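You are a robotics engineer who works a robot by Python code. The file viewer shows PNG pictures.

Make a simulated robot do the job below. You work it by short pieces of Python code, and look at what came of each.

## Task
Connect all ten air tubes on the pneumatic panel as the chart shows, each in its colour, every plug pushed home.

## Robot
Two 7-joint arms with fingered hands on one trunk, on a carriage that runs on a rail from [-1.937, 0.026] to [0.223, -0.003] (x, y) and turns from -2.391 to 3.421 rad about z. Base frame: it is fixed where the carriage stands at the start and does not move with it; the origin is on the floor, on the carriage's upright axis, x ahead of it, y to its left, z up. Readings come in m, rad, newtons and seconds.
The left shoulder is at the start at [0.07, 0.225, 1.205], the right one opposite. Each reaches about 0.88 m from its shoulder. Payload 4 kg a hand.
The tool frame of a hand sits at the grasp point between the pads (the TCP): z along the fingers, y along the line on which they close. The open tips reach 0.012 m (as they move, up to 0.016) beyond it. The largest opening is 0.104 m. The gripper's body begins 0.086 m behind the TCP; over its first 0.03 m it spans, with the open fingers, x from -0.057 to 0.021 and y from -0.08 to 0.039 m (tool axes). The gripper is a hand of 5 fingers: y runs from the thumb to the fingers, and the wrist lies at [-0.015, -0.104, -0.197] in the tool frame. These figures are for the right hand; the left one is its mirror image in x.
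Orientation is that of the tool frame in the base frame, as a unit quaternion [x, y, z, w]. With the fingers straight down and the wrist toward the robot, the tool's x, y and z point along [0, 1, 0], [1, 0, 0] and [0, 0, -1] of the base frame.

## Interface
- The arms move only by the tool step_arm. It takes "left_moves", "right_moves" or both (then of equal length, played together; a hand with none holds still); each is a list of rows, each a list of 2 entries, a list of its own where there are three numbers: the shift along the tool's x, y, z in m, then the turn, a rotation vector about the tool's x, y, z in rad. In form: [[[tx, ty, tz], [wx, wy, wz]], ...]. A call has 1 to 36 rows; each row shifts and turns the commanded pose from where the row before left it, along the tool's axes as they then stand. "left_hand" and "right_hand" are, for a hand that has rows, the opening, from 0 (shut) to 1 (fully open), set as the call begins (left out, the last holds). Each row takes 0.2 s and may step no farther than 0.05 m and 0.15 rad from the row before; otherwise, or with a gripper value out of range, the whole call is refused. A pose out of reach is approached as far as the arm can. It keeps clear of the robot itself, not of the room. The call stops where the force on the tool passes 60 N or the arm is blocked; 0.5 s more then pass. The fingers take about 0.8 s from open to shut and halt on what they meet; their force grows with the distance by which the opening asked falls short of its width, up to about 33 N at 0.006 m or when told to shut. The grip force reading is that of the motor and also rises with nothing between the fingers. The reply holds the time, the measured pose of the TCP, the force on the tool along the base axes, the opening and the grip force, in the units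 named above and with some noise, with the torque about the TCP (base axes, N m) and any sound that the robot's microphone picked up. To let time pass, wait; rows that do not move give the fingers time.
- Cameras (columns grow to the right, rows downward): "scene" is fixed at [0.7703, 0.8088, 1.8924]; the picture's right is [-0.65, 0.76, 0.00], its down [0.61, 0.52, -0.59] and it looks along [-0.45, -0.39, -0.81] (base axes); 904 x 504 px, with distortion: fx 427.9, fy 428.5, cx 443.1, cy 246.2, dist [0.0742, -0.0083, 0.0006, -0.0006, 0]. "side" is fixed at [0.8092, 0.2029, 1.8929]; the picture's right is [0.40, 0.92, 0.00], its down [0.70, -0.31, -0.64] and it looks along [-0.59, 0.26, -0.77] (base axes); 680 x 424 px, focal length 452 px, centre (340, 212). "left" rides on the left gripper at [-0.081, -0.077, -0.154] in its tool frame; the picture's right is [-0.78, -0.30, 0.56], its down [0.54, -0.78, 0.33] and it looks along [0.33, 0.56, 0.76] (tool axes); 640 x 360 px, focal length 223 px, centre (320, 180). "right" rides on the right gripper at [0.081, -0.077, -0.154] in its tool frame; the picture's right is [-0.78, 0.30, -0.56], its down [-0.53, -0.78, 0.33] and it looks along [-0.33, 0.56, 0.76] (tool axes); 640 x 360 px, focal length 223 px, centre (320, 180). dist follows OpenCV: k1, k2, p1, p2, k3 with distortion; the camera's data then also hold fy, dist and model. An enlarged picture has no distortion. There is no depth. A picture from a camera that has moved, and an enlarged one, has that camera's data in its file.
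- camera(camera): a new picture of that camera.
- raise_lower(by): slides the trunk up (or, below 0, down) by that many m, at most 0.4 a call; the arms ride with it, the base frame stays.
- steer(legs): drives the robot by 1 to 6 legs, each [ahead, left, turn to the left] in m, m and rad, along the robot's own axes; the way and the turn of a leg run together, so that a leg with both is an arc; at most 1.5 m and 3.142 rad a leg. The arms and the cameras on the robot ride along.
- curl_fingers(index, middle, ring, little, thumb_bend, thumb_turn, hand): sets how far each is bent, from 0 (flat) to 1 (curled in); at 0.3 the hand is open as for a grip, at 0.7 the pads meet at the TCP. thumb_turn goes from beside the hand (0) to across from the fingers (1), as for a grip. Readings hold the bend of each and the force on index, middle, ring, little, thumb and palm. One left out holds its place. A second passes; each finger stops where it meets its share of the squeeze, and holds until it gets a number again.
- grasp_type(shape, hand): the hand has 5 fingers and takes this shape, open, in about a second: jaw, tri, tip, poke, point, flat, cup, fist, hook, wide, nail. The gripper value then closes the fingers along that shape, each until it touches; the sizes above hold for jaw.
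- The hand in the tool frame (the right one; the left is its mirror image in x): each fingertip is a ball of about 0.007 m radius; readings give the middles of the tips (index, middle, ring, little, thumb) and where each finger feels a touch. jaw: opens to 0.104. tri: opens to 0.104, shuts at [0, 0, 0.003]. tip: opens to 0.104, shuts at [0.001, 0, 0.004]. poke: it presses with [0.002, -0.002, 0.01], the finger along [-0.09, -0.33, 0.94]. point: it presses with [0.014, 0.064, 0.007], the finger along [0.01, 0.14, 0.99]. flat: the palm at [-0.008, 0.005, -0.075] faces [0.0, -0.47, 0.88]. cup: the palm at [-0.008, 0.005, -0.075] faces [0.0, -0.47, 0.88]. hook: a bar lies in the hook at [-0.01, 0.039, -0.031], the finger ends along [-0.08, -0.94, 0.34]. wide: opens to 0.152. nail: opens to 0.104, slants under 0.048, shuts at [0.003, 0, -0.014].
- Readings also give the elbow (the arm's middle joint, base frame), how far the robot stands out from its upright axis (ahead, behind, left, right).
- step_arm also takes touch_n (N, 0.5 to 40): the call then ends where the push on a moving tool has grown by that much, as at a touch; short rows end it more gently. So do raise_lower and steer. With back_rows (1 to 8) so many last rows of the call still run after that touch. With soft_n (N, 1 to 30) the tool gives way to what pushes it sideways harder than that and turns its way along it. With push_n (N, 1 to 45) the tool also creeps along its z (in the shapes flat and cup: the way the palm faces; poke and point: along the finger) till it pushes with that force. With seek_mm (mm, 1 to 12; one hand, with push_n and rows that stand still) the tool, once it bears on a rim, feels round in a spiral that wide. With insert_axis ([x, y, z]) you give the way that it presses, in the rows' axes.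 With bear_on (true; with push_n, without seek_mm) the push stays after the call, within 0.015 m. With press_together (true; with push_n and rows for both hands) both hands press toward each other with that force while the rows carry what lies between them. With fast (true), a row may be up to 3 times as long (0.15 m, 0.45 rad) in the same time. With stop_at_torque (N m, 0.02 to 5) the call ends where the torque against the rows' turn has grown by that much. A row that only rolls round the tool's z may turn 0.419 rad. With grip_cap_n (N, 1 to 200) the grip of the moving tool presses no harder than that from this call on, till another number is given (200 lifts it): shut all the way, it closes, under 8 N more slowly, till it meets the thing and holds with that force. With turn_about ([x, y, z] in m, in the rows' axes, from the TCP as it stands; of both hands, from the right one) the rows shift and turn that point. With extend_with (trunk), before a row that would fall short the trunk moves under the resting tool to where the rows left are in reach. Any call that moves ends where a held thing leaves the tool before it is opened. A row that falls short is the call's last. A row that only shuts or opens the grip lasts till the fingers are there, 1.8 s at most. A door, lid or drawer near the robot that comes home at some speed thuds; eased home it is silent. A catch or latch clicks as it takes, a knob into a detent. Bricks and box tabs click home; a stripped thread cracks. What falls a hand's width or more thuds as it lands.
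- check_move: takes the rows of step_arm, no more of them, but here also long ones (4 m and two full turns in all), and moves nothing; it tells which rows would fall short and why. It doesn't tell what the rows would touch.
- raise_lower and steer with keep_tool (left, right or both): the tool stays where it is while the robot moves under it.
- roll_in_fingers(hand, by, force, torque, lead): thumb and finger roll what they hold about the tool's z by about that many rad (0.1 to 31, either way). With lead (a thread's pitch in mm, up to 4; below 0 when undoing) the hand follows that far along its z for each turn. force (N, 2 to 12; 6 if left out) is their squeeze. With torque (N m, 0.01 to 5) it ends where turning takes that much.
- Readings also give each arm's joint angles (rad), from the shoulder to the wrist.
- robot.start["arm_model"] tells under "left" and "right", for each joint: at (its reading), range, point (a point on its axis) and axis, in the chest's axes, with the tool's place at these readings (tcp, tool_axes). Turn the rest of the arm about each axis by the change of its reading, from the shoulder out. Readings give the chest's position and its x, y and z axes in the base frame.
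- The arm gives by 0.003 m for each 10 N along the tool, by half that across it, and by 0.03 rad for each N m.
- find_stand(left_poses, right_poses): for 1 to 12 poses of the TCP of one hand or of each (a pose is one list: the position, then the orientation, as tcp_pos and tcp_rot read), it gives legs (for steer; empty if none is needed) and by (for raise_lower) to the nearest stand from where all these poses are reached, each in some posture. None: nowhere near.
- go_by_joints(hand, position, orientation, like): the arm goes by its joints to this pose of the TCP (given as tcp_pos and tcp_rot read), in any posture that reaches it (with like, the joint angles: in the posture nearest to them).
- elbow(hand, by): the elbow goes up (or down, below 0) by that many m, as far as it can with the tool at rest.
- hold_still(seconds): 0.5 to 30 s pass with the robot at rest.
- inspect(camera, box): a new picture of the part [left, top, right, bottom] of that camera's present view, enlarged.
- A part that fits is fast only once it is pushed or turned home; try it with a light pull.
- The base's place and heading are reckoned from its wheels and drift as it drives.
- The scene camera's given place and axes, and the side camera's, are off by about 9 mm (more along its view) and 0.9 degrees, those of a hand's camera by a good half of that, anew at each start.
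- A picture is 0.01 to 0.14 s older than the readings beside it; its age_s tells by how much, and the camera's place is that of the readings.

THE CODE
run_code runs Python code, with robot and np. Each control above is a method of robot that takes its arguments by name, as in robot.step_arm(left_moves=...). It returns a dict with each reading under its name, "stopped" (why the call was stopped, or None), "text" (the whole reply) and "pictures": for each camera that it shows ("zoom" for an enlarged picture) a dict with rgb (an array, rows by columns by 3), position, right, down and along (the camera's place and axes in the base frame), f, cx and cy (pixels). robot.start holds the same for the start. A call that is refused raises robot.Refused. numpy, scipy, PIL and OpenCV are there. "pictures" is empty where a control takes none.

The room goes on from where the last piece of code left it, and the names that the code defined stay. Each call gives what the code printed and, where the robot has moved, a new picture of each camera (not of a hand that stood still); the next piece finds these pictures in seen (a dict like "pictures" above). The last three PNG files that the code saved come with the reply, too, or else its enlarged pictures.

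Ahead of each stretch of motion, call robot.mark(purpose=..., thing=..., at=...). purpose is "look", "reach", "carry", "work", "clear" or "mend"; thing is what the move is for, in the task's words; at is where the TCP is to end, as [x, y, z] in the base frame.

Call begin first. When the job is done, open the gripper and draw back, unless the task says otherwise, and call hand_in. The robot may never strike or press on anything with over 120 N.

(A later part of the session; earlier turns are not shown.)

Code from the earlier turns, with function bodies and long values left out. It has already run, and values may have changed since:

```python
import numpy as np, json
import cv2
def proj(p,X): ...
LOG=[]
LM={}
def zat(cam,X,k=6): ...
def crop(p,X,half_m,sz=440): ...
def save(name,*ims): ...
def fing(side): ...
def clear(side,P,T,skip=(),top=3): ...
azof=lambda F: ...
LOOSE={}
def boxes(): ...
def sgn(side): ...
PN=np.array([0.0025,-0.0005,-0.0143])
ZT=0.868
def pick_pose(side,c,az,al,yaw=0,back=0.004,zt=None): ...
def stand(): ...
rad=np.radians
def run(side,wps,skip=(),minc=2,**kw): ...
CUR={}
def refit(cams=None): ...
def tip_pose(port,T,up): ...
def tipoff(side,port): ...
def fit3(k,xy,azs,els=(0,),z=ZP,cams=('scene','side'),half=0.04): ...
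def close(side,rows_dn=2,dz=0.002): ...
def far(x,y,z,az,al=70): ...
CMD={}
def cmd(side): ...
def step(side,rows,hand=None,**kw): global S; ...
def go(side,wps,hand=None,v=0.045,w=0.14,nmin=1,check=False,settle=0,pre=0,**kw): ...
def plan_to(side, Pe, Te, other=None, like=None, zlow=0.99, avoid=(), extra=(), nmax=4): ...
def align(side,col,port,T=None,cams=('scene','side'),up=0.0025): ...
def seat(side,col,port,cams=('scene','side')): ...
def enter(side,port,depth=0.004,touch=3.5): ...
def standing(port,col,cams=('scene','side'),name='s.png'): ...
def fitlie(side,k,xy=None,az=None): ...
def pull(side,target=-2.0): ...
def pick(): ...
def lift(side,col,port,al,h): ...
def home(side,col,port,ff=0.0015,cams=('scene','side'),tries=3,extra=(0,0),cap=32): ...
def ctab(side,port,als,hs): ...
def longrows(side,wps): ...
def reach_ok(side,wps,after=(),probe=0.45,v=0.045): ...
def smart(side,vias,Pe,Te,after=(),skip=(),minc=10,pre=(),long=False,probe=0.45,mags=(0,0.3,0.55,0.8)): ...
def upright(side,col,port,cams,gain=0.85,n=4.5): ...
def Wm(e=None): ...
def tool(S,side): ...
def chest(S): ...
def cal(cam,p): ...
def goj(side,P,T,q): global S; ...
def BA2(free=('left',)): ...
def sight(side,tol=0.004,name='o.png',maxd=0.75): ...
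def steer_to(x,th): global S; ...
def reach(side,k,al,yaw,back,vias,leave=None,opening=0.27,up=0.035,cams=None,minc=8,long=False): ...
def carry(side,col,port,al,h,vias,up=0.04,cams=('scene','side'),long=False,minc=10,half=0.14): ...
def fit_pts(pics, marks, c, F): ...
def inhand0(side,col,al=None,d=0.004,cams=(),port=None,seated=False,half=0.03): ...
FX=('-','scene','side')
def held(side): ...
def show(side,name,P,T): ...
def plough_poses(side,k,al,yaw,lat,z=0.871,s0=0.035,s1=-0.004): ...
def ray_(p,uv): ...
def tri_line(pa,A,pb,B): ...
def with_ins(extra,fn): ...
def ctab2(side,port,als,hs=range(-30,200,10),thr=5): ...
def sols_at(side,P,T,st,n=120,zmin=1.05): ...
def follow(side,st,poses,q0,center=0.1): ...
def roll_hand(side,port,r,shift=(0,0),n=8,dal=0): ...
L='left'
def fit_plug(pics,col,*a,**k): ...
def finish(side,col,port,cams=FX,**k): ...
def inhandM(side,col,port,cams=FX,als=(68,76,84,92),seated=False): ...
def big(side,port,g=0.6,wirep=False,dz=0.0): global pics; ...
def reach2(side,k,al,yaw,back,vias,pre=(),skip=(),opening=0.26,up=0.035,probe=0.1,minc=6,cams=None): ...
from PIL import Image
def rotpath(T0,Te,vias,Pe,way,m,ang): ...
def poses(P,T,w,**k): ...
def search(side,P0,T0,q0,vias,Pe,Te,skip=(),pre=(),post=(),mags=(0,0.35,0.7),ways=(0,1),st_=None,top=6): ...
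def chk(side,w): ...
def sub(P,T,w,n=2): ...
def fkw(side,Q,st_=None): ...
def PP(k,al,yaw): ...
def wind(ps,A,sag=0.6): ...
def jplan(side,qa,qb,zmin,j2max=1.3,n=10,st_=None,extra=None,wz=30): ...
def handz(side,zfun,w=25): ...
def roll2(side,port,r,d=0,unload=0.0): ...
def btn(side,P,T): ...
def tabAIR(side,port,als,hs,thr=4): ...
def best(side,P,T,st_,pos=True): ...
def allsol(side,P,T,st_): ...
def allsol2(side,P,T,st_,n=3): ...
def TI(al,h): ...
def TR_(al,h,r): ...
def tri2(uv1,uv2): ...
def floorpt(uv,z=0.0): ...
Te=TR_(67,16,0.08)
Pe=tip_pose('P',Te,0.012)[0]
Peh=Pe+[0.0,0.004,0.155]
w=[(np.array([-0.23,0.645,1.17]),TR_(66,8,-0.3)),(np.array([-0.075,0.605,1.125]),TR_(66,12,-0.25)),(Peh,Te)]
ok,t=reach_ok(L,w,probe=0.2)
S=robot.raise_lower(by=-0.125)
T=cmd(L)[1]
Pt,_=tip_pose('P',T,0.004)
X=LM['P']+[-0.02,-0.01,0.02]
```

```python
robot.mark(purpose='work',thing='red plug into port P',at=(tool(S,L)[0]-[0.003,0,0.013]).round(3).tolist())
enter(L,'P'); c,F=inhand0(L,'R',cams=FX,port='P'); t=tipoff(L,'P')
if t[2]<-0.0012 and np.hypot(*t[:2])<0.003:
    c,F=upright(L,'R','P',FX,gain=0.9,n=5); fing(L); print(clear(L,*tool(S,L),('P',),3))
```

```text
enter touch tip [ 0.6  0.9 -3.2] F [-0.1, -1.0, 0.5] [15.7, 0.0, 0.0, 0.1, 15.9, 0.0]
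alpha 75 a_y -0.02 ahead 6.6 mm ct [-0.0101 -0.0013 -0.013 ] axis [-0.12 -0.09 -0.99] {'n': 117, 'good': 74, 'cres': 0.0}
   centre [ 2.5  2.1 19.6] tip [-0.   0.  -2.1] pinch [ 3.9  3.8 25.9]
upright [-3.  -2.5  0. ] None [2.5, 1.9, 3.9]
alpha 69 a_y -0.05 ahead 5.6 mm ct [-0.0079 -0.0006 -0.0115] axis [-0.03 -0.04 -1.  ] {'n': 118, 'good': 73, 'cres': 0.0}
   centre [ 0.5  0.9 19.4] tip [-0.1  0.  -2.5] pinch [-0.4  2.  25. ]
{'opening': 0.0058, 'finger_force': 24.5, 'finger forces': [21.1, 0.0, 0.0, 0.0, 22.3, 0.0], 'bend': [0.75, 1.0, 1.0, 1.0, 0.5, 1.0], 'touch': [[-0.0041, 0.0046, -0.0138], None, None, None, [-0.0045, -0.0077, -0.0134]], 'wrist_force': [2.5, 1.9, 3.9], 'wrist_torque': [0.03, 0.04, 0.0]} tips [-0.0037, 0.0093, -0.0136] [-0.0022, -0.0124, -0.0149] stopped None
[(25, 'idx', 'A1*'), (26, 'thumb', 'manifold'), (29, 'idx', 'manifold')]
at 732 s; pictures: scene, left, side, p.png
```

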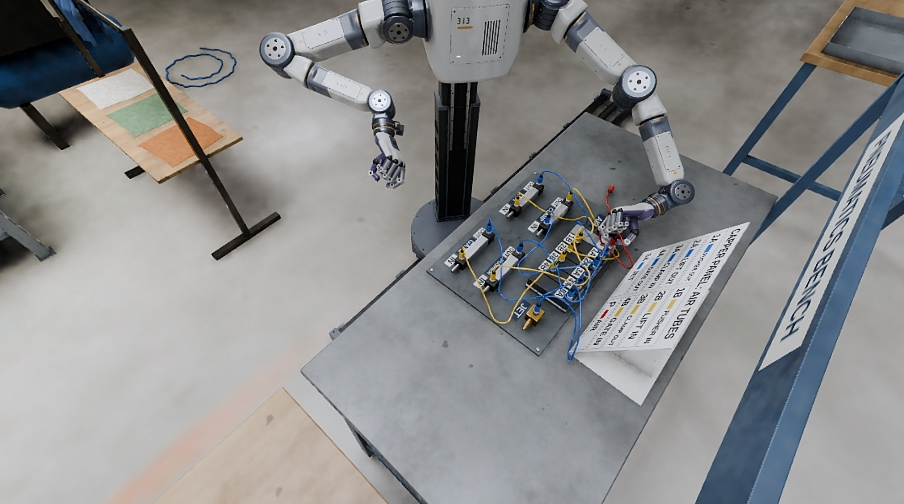

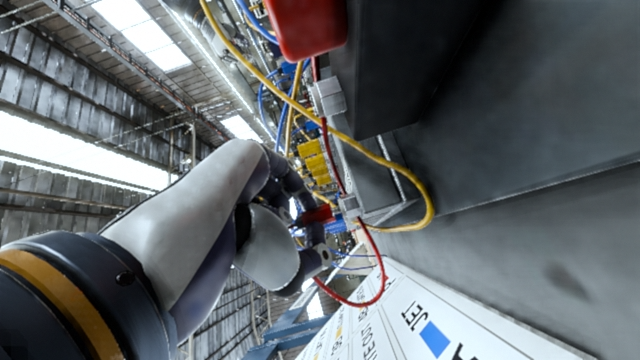

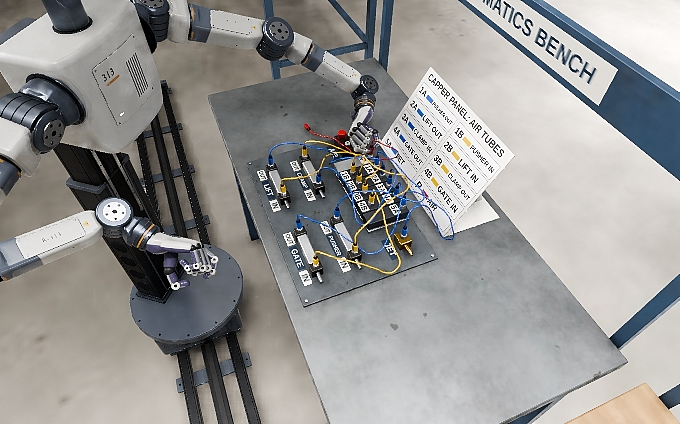

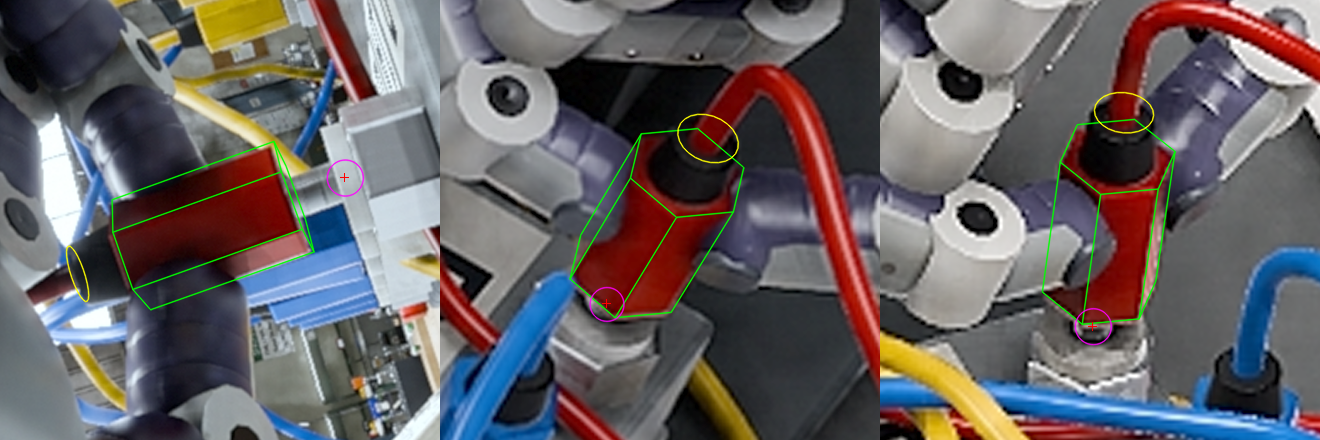

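```python
P,T=cmd(L); r=chk(L,[(P-[0,0,0.022],T)]); print(r,S['left_joint angles'])
if r[0].startswith('every'): sn=finish(L,'R','P',ff=0.0015); print(sn)
```

```text
('every row is in reach', 1) [1.154, 0.632, -1.874, 0.511, 0.157, 1.347, -0.218]
push None [1.2, -4.0, 20.3] [31.4, 0.1, 0.0, 0.1, 28.6, 0.0] 0.0055 pinch off [-0.6 -0.1 18.2] ['heard: snap']
alpha 70 a_y -0.08 ahead 5.8 mm ct [-0.0071 -0.0015 -0.0119] axis [-0.04 -0.01 -1.  ] {'n': 110, 'good': 71, 'cres': 0.2}
   centre [ 0.4  0.1 12.4] tip [-0.4 -0.2 -9.6] pinch [-0.6 -0.1 18.2]
{'opening': 0.0055, 'finger_force': 31.6, 'finger forces': [31.4, 0.1, 0.0, 0.1, 28.6, 0.0], 'bend': [0.75, 1.0, 1.0, 1.0, 0.5, 1.0], 'touch': [[-0.0025, 0.0057, -0.0136], None, None, None, [-0.0015, -0.0076, -0.0148]], 'wrist_force': [1.2, -4.0, 20.3], 'wrist_torque': [-0.13, 0.25, 0.06]} tips [-0.0037, 0.0093, -0.0136] [-0.0006, -0.0116, -0.0166] stopped None
pull [ 1.2 -4.  20.3] [ 2.5 -2.1  7.5] [1.7, 0.6, -4.1] k 1513 pinch rose 1.3
alpha 69 a_y -0.08 ahead 7.1 mm ct [-0.01   -0.0005 -0.0125] axis [-0.03 -0.01 -1.  ] {'n': 111, 'good': 64, 'cres': 0.1}
   centre [ 0.3  0.1 12.4] tip [-0.4 -0.1 -9.6] pinch [ 1.   1.9 19.5]
True
at 736 s; pictures: scene, left, side, p.png
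```

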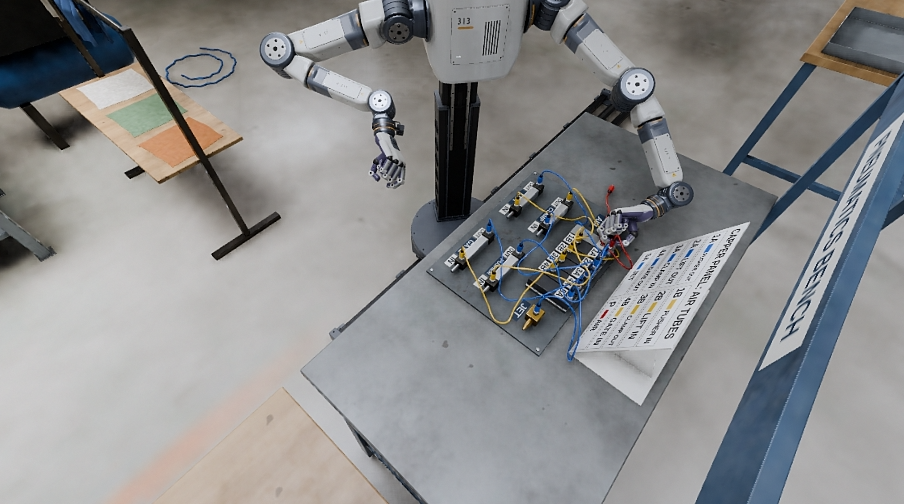

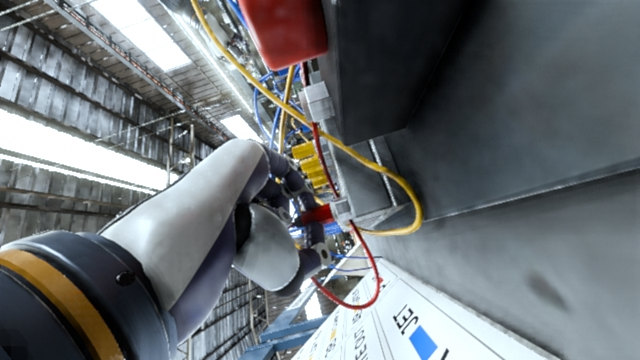

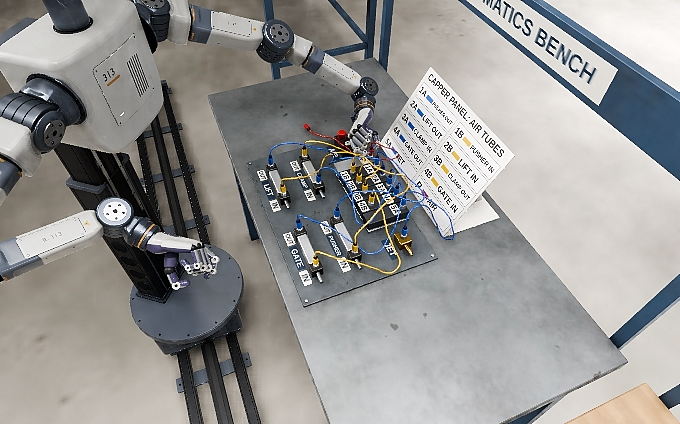

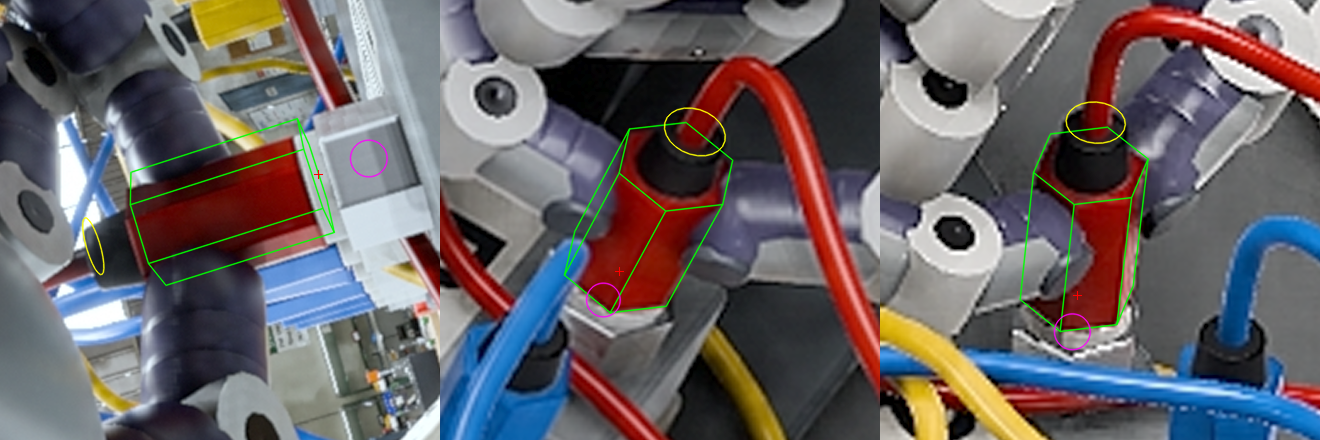

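```python
LOOSE.pop('R1',None)
X,_=tri2(np.array([611,188.]),np.array([306,127.])); print(X)
ims=fit3('R2',X,(195,210,225),els=(0,-8)); save('p.png',*ims)
c,F=LOOSE['R2']
for al in (58,62,66,70):
    print(al,[(y,clear(L,*pick_pose(L,c,rad(azof(F)),rad(al),rad(y),0.005,zt=ZT+0.001),skip=('table',),top=2)) for y in (-27,-12,0)])
```

```text
[-0.3755  0.5863  0.8663]
R2 [-0.3712  0.5884  0.8669] az 189 el -1 {'n': 153, 'good': 106, 'cres': 0.6}
58 [(-27, [(10, 'wrist', 'BUTTON'), (19, 'palm', 'plate')]), (-12, [(11, 'wrist', 'BUTTON'), (15, 'palm', 'plate')]), (0, [(14, 'palm', 'plate'), (18, 'lit', 'plate')])]
62 [(-27, [(17, 'wrist', 'BUTTON'), (24, 'lit', 'plate')]), (-12, [(20, 'wrist', 'BUTTON'), (21, 'palm', 'plate')]), (0, [(18, 'lit', 'plate'), (19, 'palm', 'plate')])]
66 [(-27, [(24, 'wrist', 'BUTTON'), (25, 'lit', 'plate')]), (-12, [(22, 'lit', 'plate'), (26, 'palm', 'plate')]), (0, [(19, 'lit', 'plate'), (24, 'palm', 'plate')])]
70 [(-27, [(27, 'lit', 'plate'), (31, 'wrist', 'BUTTON')]), (-12, [(23, 'lit', 'plate'), (31, 'palm', 'plate')]), (0, [(20, 'lit', 'plate'), (30, 'palm', 'plate')])]
at 736 s; pictures: p.png
```

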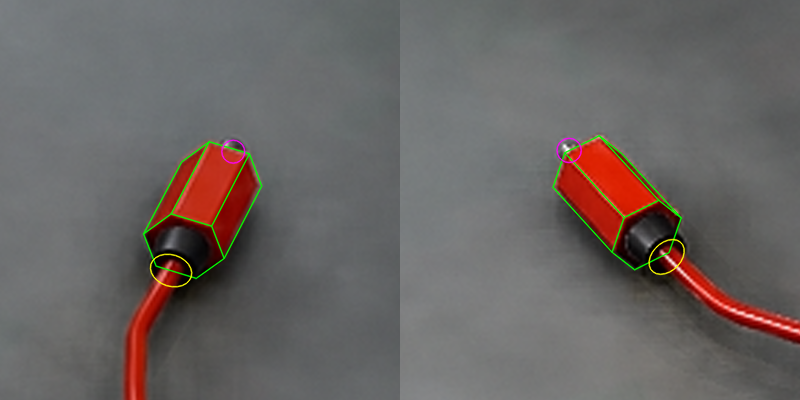

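```python
st=stand(); P,T=tool(S,L); q0=np.array(S['left_joint angles'])
Pp,Tp=pick_pose(L,c,rad(azof(F)),rad(61),rad(-5),0.006,zt=ZT+0.001); Pl=Pp+[0,0,0.024]; print(clear(L,Pp,Tp,('table',),3),btn(L,Pp-[0,0,0.003],Tp))
for al in (58,62):
  for r in (0,0.08):
    print(al,r,[(h,)+clear(L,LM['AIR']+[0,0,0.017]-TR_(al,h,r)@(PN*sgn(L)),TR_(al,h,r),('AIR',),1)[0] for h in (-15,-8,0,8)])
ret=[(P+[-0.018,-0.003,0.012],T),(P+[-0.042,0.0,0.042],T),(P+[-0.075,-0.005,0.085],T)]
w1,a=rotpath(T,Tp,[([-0.29,0.66,1.05],0.4),([-0.37,0.60,0.98],0.9)],Pp+[0,0,0.035],0,0,0)
ps=poses(P,T,ret+w1); print(len(ps),[clear(L,p_,t_,('P*',),1)[0] for p_,t_ in ps])
Te=TR_(62,-3,0.05); Pe=LM['AIR']+[0,0,0.06]-Te@(PN*sgn(L))
w2,a=rotpath(Tp,Te,[([-0.37,0.59,0.99],0.1),([-0.29,0.60,1.16],0.55),([-0.11,0.60,1.22],0.95),([-0.085,0.605,1.12],1.0),(Pe+[0.025,-0.012,0.05],1.0)],Pe,0,0,0)
ps2=poses(Pl,Tp,w2); print(len(ps2),[clear(L,p_,t_,('AIR',),1)[0] for p_,t_ in ps2[::2]])
o=follow(L,st,ps+[(Pp,Tp)]+ps2+[(Pe-[0,0,0.055],Te)],q0); print([float(round(x[2],2)) for x in o[::2]],o[-1][0].round(2))
print(chk(L,sub(P,T,ret+w1,2)+[(Pp-[0,0,0.003],Tp),(Pl,Tp)]+sub(Pl,Tp,w2,2)+[(Pe-[0,0,0.06],Te)]))
```

```text
[(18, 'lit', 'plate'), (18, 'palm', 'plate'), (20, 'palm', 'BUTTON')] [(19, 'palm', 'BUTTON')]
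58 0 [(-15, 16, 'idx', 'BUTTON'), (-8, 19, 'thumb', 'air'), (0, 19, 'thumb', 'air'), (8, 16, 'thumb', 'BUTTON')]
58 0.08 [(-15, 17, 'idx', 'BUTTON'), (-8, 17, 'thumb', 'air'), (0, 17, 'thumb', 'air'), (8, 16, 'thumb', 'BUTTON')]
62 0 [(-15, 16, 'palm', 'BUTTON'), (-8, 16, 'palm', 'BUTTON'), (0, 16, 'palm', 'BUTTON'), (8, 16, 'thumb', 'BUTTON')]
62 0.08 [(-15, 17, 'idx', 'BUTTON'), (-8, 17, 'palm', 'BUTTON'), (0, 17, 'palm', 'BUTTON'), (8, 15, 'thumb', 'BUTTON')]
17 [(35, 'thumb', 'manifold'), (70, 'palm', 'BUTTON'), (99, 'thumb', 'BUTTON'), (104, 'idx', 'BUTTON'), (112, 'idx', 'BUTTON'), (118, 'thumb', 'BUTTON'), (126, 'idx', 'BUTTON'), (134, 'idx', 'BUTTON'), (140, 'idx', 'BUTTON'), (144, 'idx', 'BUTTON'), (146, 'thumb', 'BUTTON'), (143, 'lit', 'BUTTON'), (129, 'lit', 'BUTTON'), (112, 'lit', 'BUTTON'), (92, 'lit', 'BUTTON'), (56, 'lit', 'plate'), (36, 'lit', 'plate')]
21 [(51, 'lit', 'plate'), (116, 'lit', 'BUTTON'), (179, 'thumb', 'BUTTON'), (218, 'thumb', 'BUTTON'), (244, 'idx', 'CO*'), (260, 'idx', 'CO*'), (249, 'cam', 'chart'), (200, 'cam', 'chart'), (131, 'thumb', 'B1*'), (82, 'thumb', 'P*'), (47, 'thumb', 'BUTTON')]
[0.57, 0.72, 0.67, 0.56, 0.43, 0.33, 0.26, 0.23, 0.26, 0.26, 0.2, 0.18, 0.19, 0.25, 0.39, 0.54, 0.62, 0.6, 0.46, 0.36] [ 1.02  0.61 -1.38  0.3  -0.52  1.77 -0.25]
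('every row is in reach', 23)
at 736 s; pictures: scene, side
```

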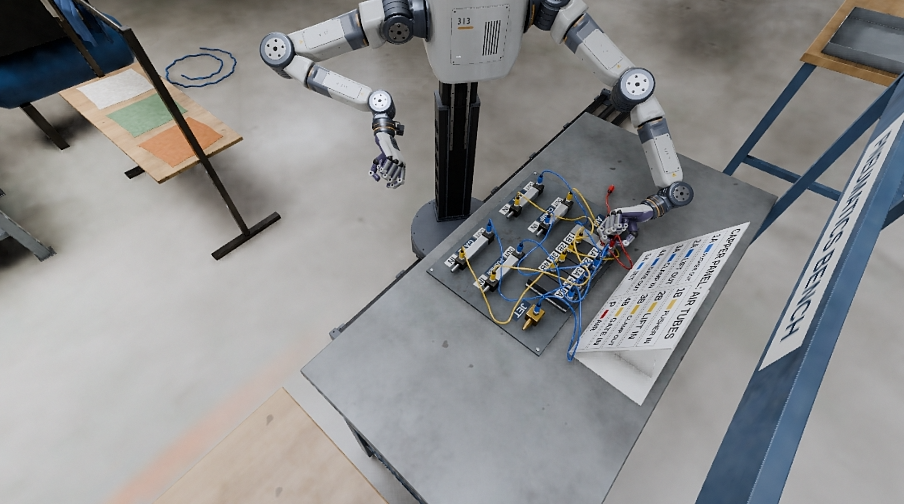

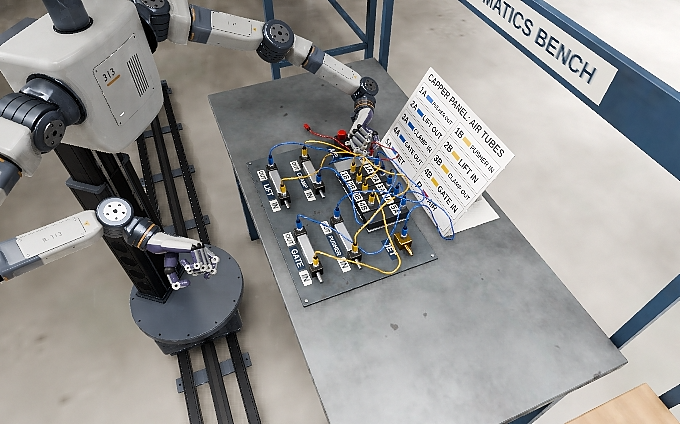

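```python
robot.mark(purpose='clear',thing='plug in port P',at=ret[1][0].round(3).tolist())
ok=run(L,ret[:2],skip=('P*',),hand=0.26,pre=2,v=0.022)
if ok:
    robot.mark(purpose='reach',thing='red air tube plug',at=Pp.round(3).tolist())
    ok=run(L,ret[2:]+w1,hand=0.27,settle=1); CUR.clear(); CUR.update(side=L,k='R2',al=61,yaw=-5,back=0.006)
    if ok: refit((L,)); standing('P','R')
```

```text
26:thumb/manifold 39:thumb/manifold 56:palm/BUTTON 63:palm/BUTTON
go 6 rows; stopped None err mm [-0.8 -0.8 -2. ] deg [-0.   0.3 -0. ] F [-0.3, 0.0, -0.2] open 0.0276 q [ 1.23  0.83 -1.87  0.77  0.1   1.29 -0.19] []
61:idx/P* 95:idx/P* 106:idx/BUTTON 114:thumb/BUTTON 120:thumb/BUTTON 128:idx/BUTTON 135:idx/BUTTON 141:idx/BUTTON 145:idx/BUTTON 147:thumb/BUTTON 142:lit/BUTTON 128:lit/BUTTON 111:lit/BUTTON 92:lit/BUTTON 55:lit/plate 36:lit/plate
go 17 rows; stopped None err mm [-3.1 -1.7 -0.5] deg [-0.1 -0.  -0.1] F [0.8, 0.2, -0.1] open 0.028 q [ 1.4   0.79 -2.18  1.09 -1.    1.61  1.07] []
R2 [-0.371   0.5889  0.867 ] moved [0.3 0.5 0.1] az 192 el -5 {'n': 51, 'good': 46, 'cres': None}
P centre [ 0.6 -0.1 12.7] [-0.03 -0.01 -1.  ] {'n': 136, 'good': 93, 'cres': 0.1}
at 742 s; pictures: scene, left, side, p.png, s.png
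```

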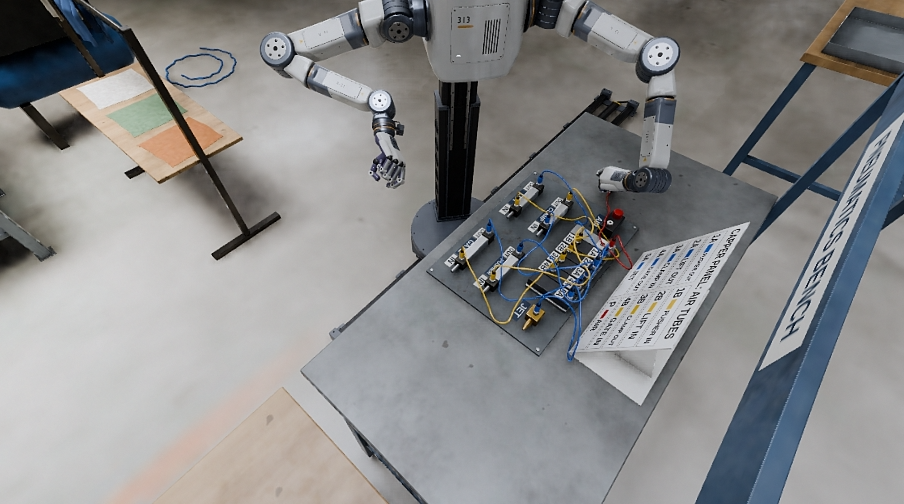

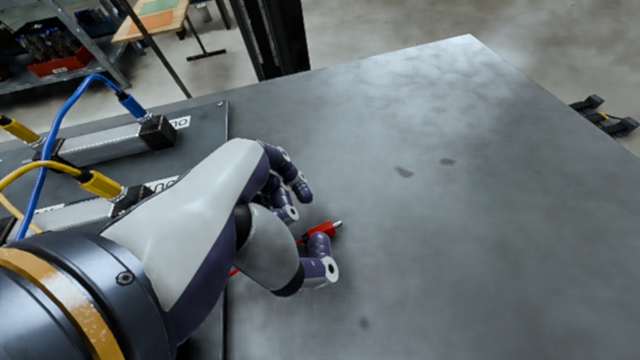

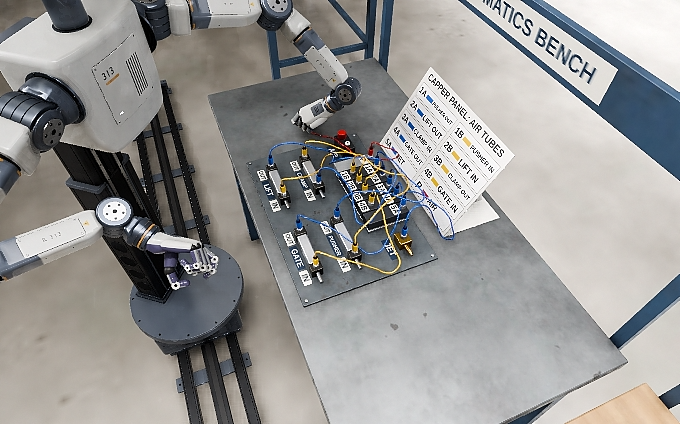

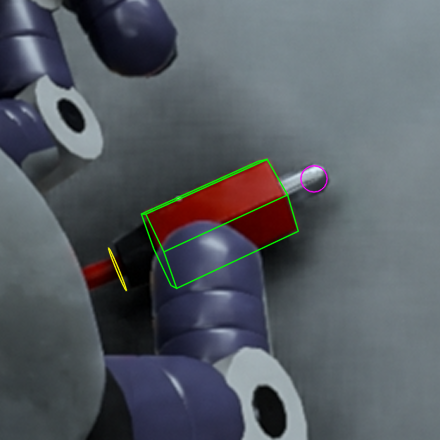

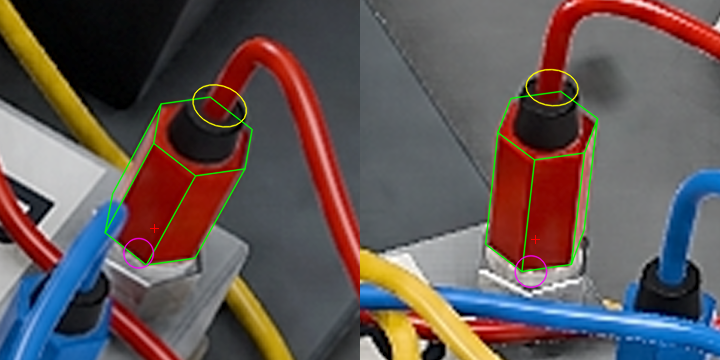

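```python
b=[x for x in boxes() if x[0]=='BUTTON'][0]; lo,hi=np.array(b[1]),np.array(b[2]); print(lo,hi,LM['AIR'])
Xc=np.r_[(lo[:2]+hi[:2])/2,hi[2]]; ims=[]
for k in ('scene','side'):
    p_=crop(zat(k,Xc+[0.015,0,0],6),Xc+[0.015,0,0],0.055,700); im=np.ascontiguousarray(p_['rgb']).copy()
    a=np.linspace(0,2*np.pi,40); ring=Xc+np.c_[0.014*np.cos(a),0.014*np.sin(a),0*a]
    cv2.polylines(im,[proj(p_,ring).astype(np.int32)],True,(0,255,0),1); u=proj(p_,LM['AIR'][None])[0]; cv2.drawMarker(im,(int(u[0]),int(u[1])),(0,255,255),cv2.MARKER_CROSS,14,1); ims.append(im)
Image.fromarray(np.hstack(ims)).save('a.png')
```

```text
[-0.2477  0.6489  0.8   ] [-0.2177  0.6769  0.928 ] [-0.1897  0.6629  0.9176]
at 742 s; pictures: a.png
```

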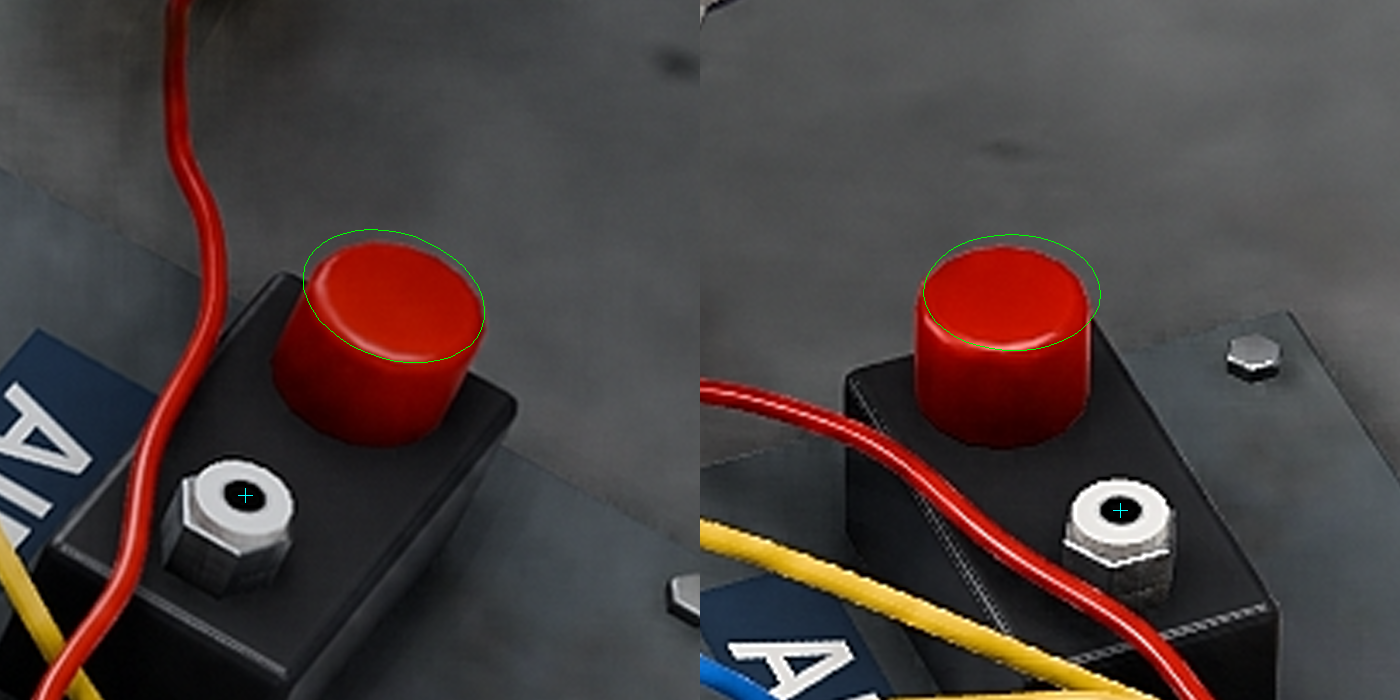

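```python
CUR['yaw']=-6; c,F=LOOSE['R2']; Pq,Tq=pick_pose(L,c,rad(azof(F)),rad(61),rad(-6),0.006); print(clear(L,Pq,Tq,('table',),3))
ok=pick(); print(ok)
if ok:
    ok=lift(L,'R','AIR',62,-3); print(ok)
    if ok: inhand0(L,'R',al=66)
```

```text
[(17, 'palm', 'plate'), (17, 'lit', 'plate'), (20, 'palm', 'BUTTON')]
go 4 rows; stopped None err mm [-1.  -0.7 -0.3] deg [-0.1  0.1 -0. ] F [1.1, 0.7, -0.2] open 0.028 q [ 1.31  0.74 -2.16  0.97 -0.98  1.59  1.03] []
P [-0.3696  0.5892  0.8548] tips [-0.3622  0.5683  0.8678 -0.3666  0.6114  0.8696] touch [[-0.3626, 0.5714, 0.8604], None, None, None, [-0.3675, 0.6133, 0.8603]]
[0.1, 0.7, 4.6]
{'opening': 0.0094, 'finger_force': 5.4, 'finger forces': [8.9, 0.1, 0.0, 0.0, 6.1, 0.0], 'bend': [0.74, 0.98, 1.0, 1.0, 0.5, 1.0], 'touch': [[-0.0031, 0.0087, -0.0104], None, None, None, [-0.0022, -0.0089, -0.0132]], 'wrist_force': [0.3, -0.7, 2.7], 'wrist_torque': [-0.02, -0.04, 0.05]} tips [-0.0034, 0.0107, -0.0137] [-0.0033, -0.014, -0.0157] stopped None
P [-0.3709  0.5883  0.8555] tips [-0.3662  0.5781  0.8692 -0.3677  0.6028  0.8708] touch [[-0.3677, 0.5799, 0.8661], None, None, None, [-0.3674, 0.5977, 0.8681]]
True
{'opening': 0.0081, 'finger_force': 5.6, 'finger forces': [6.7, 0.1, 0.0, 0.0, 5.8, 0.0], 'bend': [0.74, 1.0, 1.0, 1.0, 0.5, 1.0], 'touch': [[-0.0029, 0.0056, -0.0122], None, None, None, [-0.0011, -0.0088, -0.0122]], 'wrist_force': [-0.3, -0.3, -0.4], 'wrist_torque': [0.03, -0.02, 0.03]} tips [-0.0031, 0.0112, -0.0133] [-0.0033, -0.014, -0.0157] stopped None
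True
alpha 61 a_y -0.01 ahead 2.9 mm ct [-0.0057 -0.002  -0.0131] axis [-1.   -0.09  0.01] {'n': 57, 'good': 49, 'cres': None}
at 748 s; pictures: scene, left, side, p.png
```

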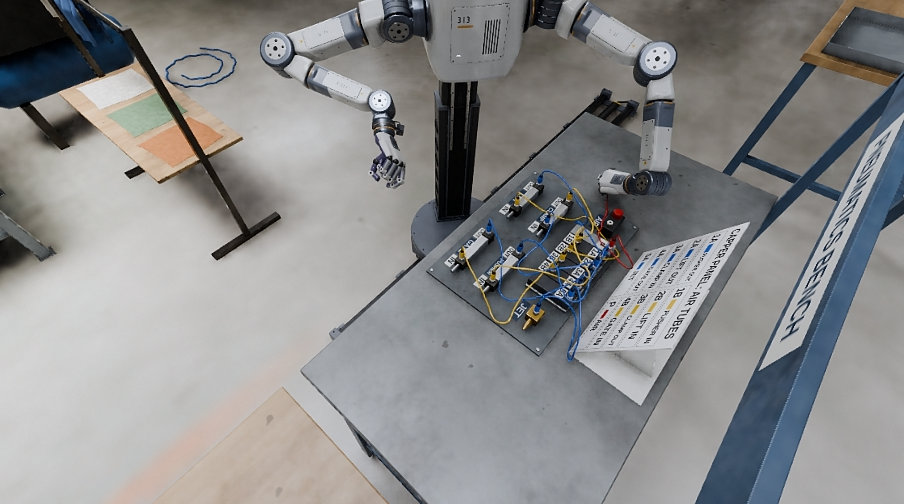

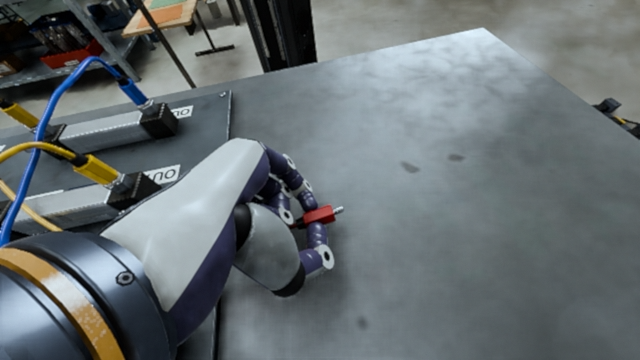

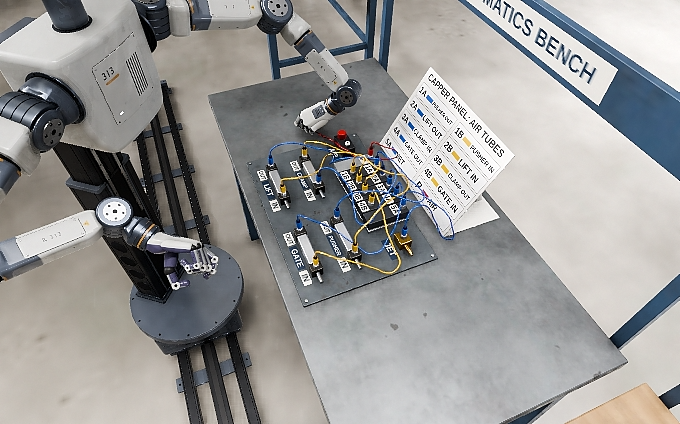

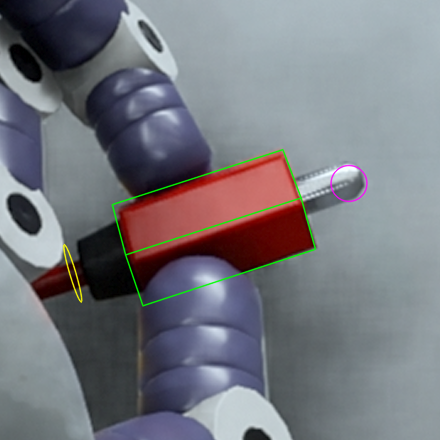

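```python
P,T=cmd(L); Peh=Pe+[0.012,-0.006,0.07]
w2,a=rotpath(T,Te,[([-0.37,0.59,0.99],0.1),([-0.29,0.60,1.15],0.55),([-0.12,0.60,1.22],0.95),([-0.075,0.605,1.13],1.0)],Peh,0,0,0)
ok,t=reach_ok(L,w2,probe=0.1); print(t,Peh)
if ok:
    run(L,w2,hand=0,grip_cap_n=24,v=0.038,settle=1); fing(L); print(held(L))
    X=np.array([-0.11,0.66,0.98]); save('t.png',*[crop(zat(k,X,2.5),X,0.18,900) for k in('scene','side')])
    inhandM(L,'R',None,cams=FX,als=(60,68,76,84))
```

```text
every row is in reach [-0.164   0.6554  1.0431]
47:lit/plate 84:lit/plate 104:lit/BUTTON 132:lit/BUTTON 163:lit/BUTTON 185:thumb/BUTTON 203:thumb/BUTTON 220:thumb/BUTTON 233:idx/CO* 242:idx/CO* 253:idx/CO* 265:idx/CO* 254:cam/chart 239:cam/chart 217:cam/chart 190:cam/chart 162:thumb/B1* 137:thumb/B1* 117:thumb/P* 103:thumb/P* 105:thumb/P*
go 22 rows; stopped None err mm [1.8 0.7 0.1] deg [ 0.2  0.  -0.1] F [-0.2, 0.7, 0.3] open 0.0073 q [ 1.31  0.92 -1.68  0.94 -0.3   1.52 -0.01] []
{'opening': 0.0073, 'finger_force': 10.6, 'finger forces': [11.3, 0.0, 0.0, 0.0, 10.3, 0.1], 'bend': [0.74, 1.0, 1.0, 1.0, 0.5, 1.0], 'touch': [[-0.0023, 0.0051, -0.0097], None, None, None, [-0.004, -0.0091, -0.0113]], 'wrist_force': [-0.2, 0.7, 0.3], 'wrist_torque': [0.02, 0.04, 0.02]} tips [-0.004, 0.0105, -0.0126] [-0.002, -0.0127, -0.015] stopped None
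True
alpha 75 a_y -0.02 ahead 6.4 mm ct [-0.0079 -0.0014 -0.0073] axis [-0.23 -0.01 -0.97] {'n': 137, 'good': 81, 'cres': -0.1}
at 752 s; pictures: scene, left, side, t.png, p.png
```

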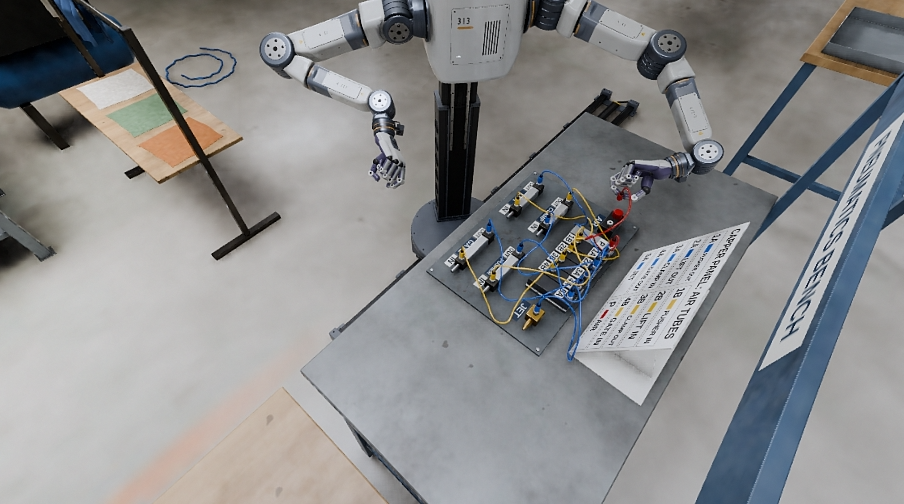

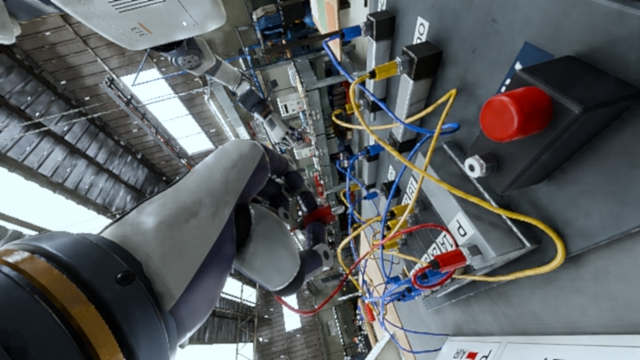

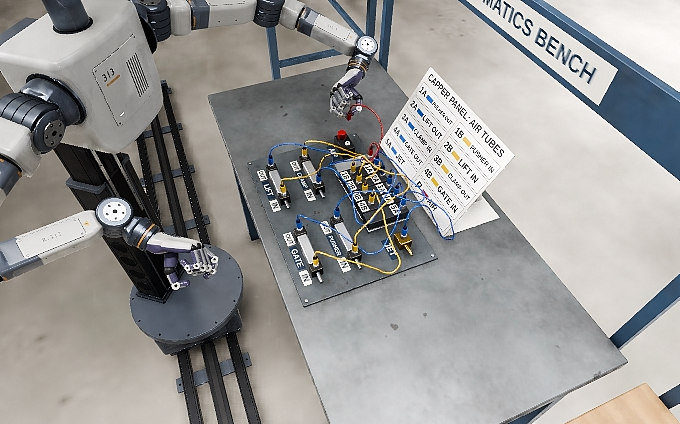

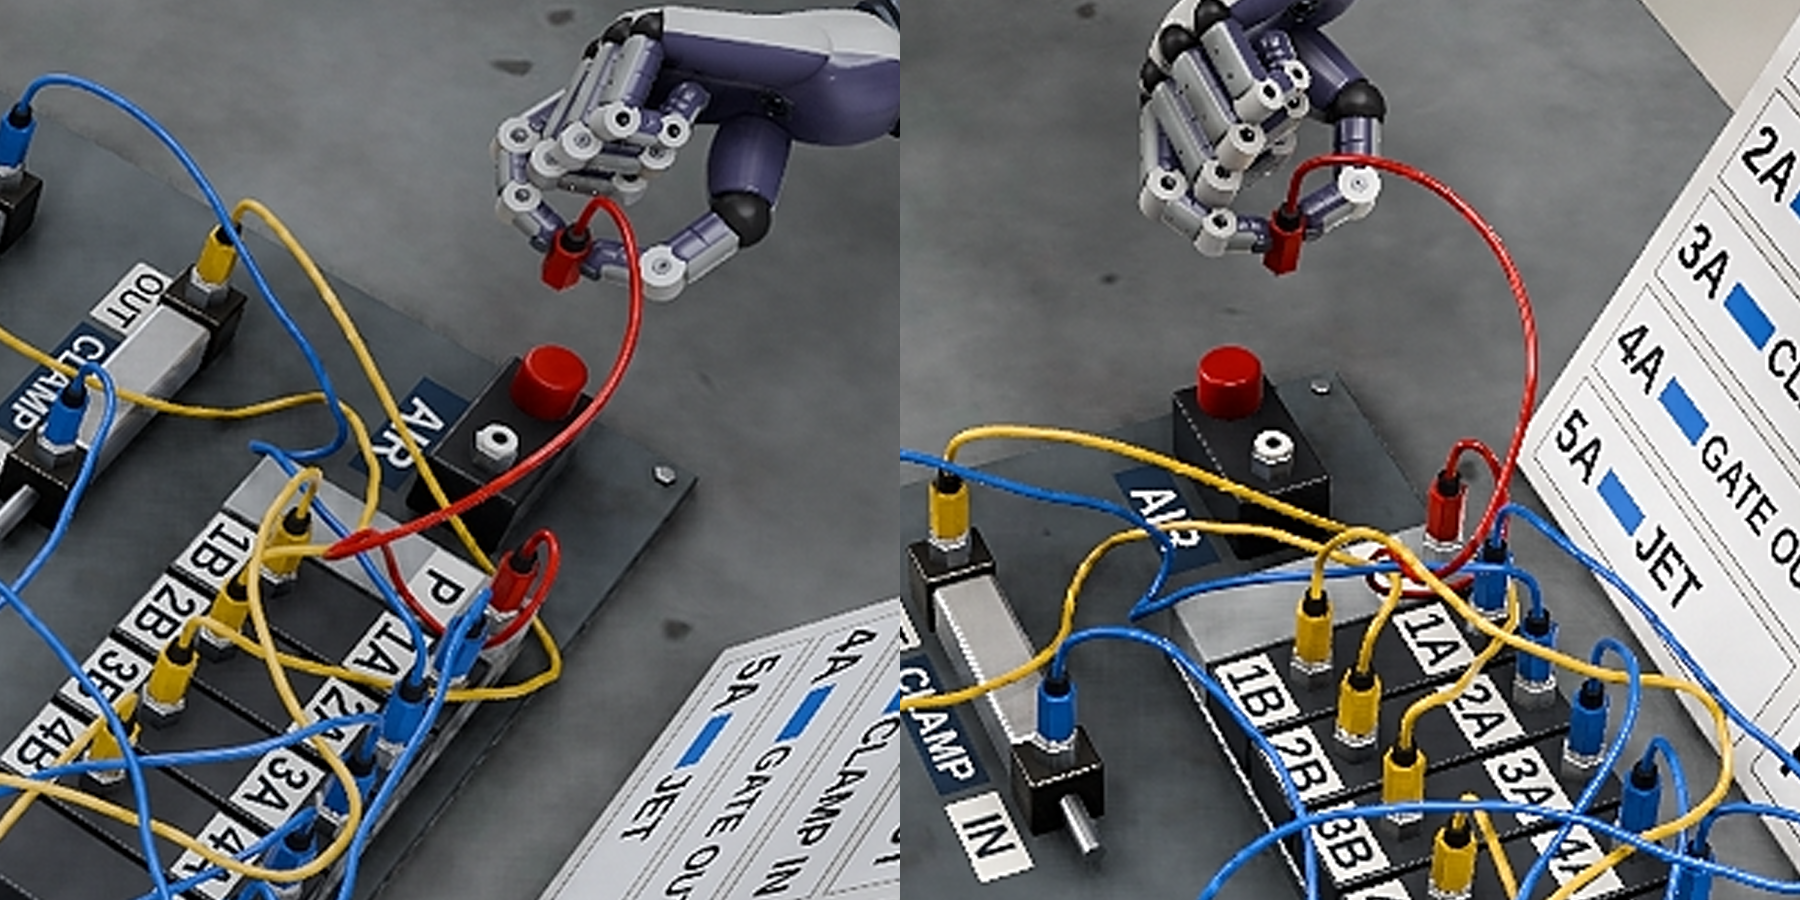

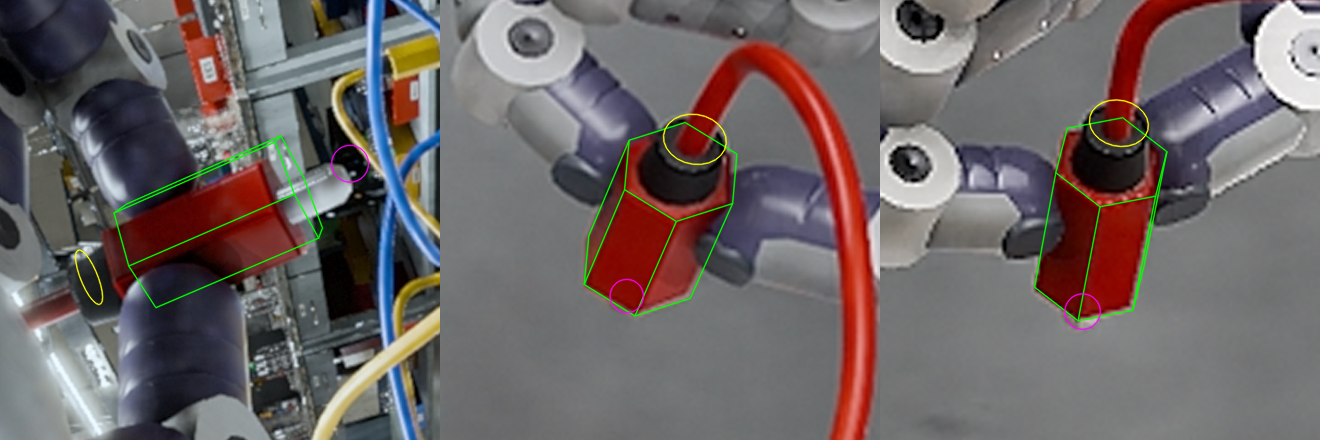

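```python
Te=TR_(63,-3,0.06); print(clear(L,*tip_pose('AIR',Te,-0.011),('AIR',),4))
S=robot.raise_lower(by=-0.055); LOG.append(S); CMD.clear(); print(S['stopped'],S['left_wrist_force'],held(L))
Pt,_=tip_pose('AIR',Te,0.005)
if not S['stopped']:
    run(L,[(Pt+[0.001,0,0.014],Te),(Pt,Te)],skip=('AIR',),minc=12,v=0.015,settle=1); fing(L)
    c,F=inhand0(L,'R',cams=FX,port='AIR'); print(btn(L,*tool(S,L)))
    X=LM['AIR']+[-0.01,0,0.02]; save('t.png',*[crop(zat(k,X,3),X,0.11,700) for k in('scene','side')])
```

```text
[(17, 'palm', 'BUTTON'), (19, 'thumb', 'air'), (21, 'thumb', 'BUTTON'), (22, 'idx', 'air')]
None [0.5, -0.1, 0.1] True
58:thumb/BUTTON 44:thumb/BUTTON 32:thumb/BUTTON 28:thumb/BUTTON
go 5 rows; stopped None err mm [-0.4  0.2 -1.5] deg [-0.3  0.1  0.3] F [0.3, -0.1, -0.1] open 0.0073 q [ 1.22  0.86 -1.67  0.78 -0.27  1.58 -0.11] []
{'opening': 0.0073, 'finger_force': 11.4, 'finger forces': [11.2, 0.0, 0.1, 0.0, 10.4, 0.0], 'bend': [0.74, 1.0, 1.0, 1.0, 0.5, 1.0], 'touch': [[-0.002, 0.0053, -0.0102], None, None, None, [-0.0037, -0.0098, -0.0107]], 'wrist_force': [0.3, -0.1, -0.1], 'wrist_torque': [-0.04, -0.01, 0.03]} tips [-0.004, 0.0105, -0.0126] [-0.002, -0.0127, -0.015] stopped None
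alpha 73 a_y -0.02 ahead 5.1 mm ct [-0.0063 -0.0017 -0.0072] axis [-0.18 -0.04 -0.98] {'n': 137, 'good': 66, 'cres': 0.1}
   centre [ 5.1  1.1 26.4] tip [1.3 0.2 4.7] pinch [ 0.7  1.  32.3]
[(27, 'thumb', 'BUTTON')]
at 755 s; pictures: scene, right, left, side, p.png, t.png
```

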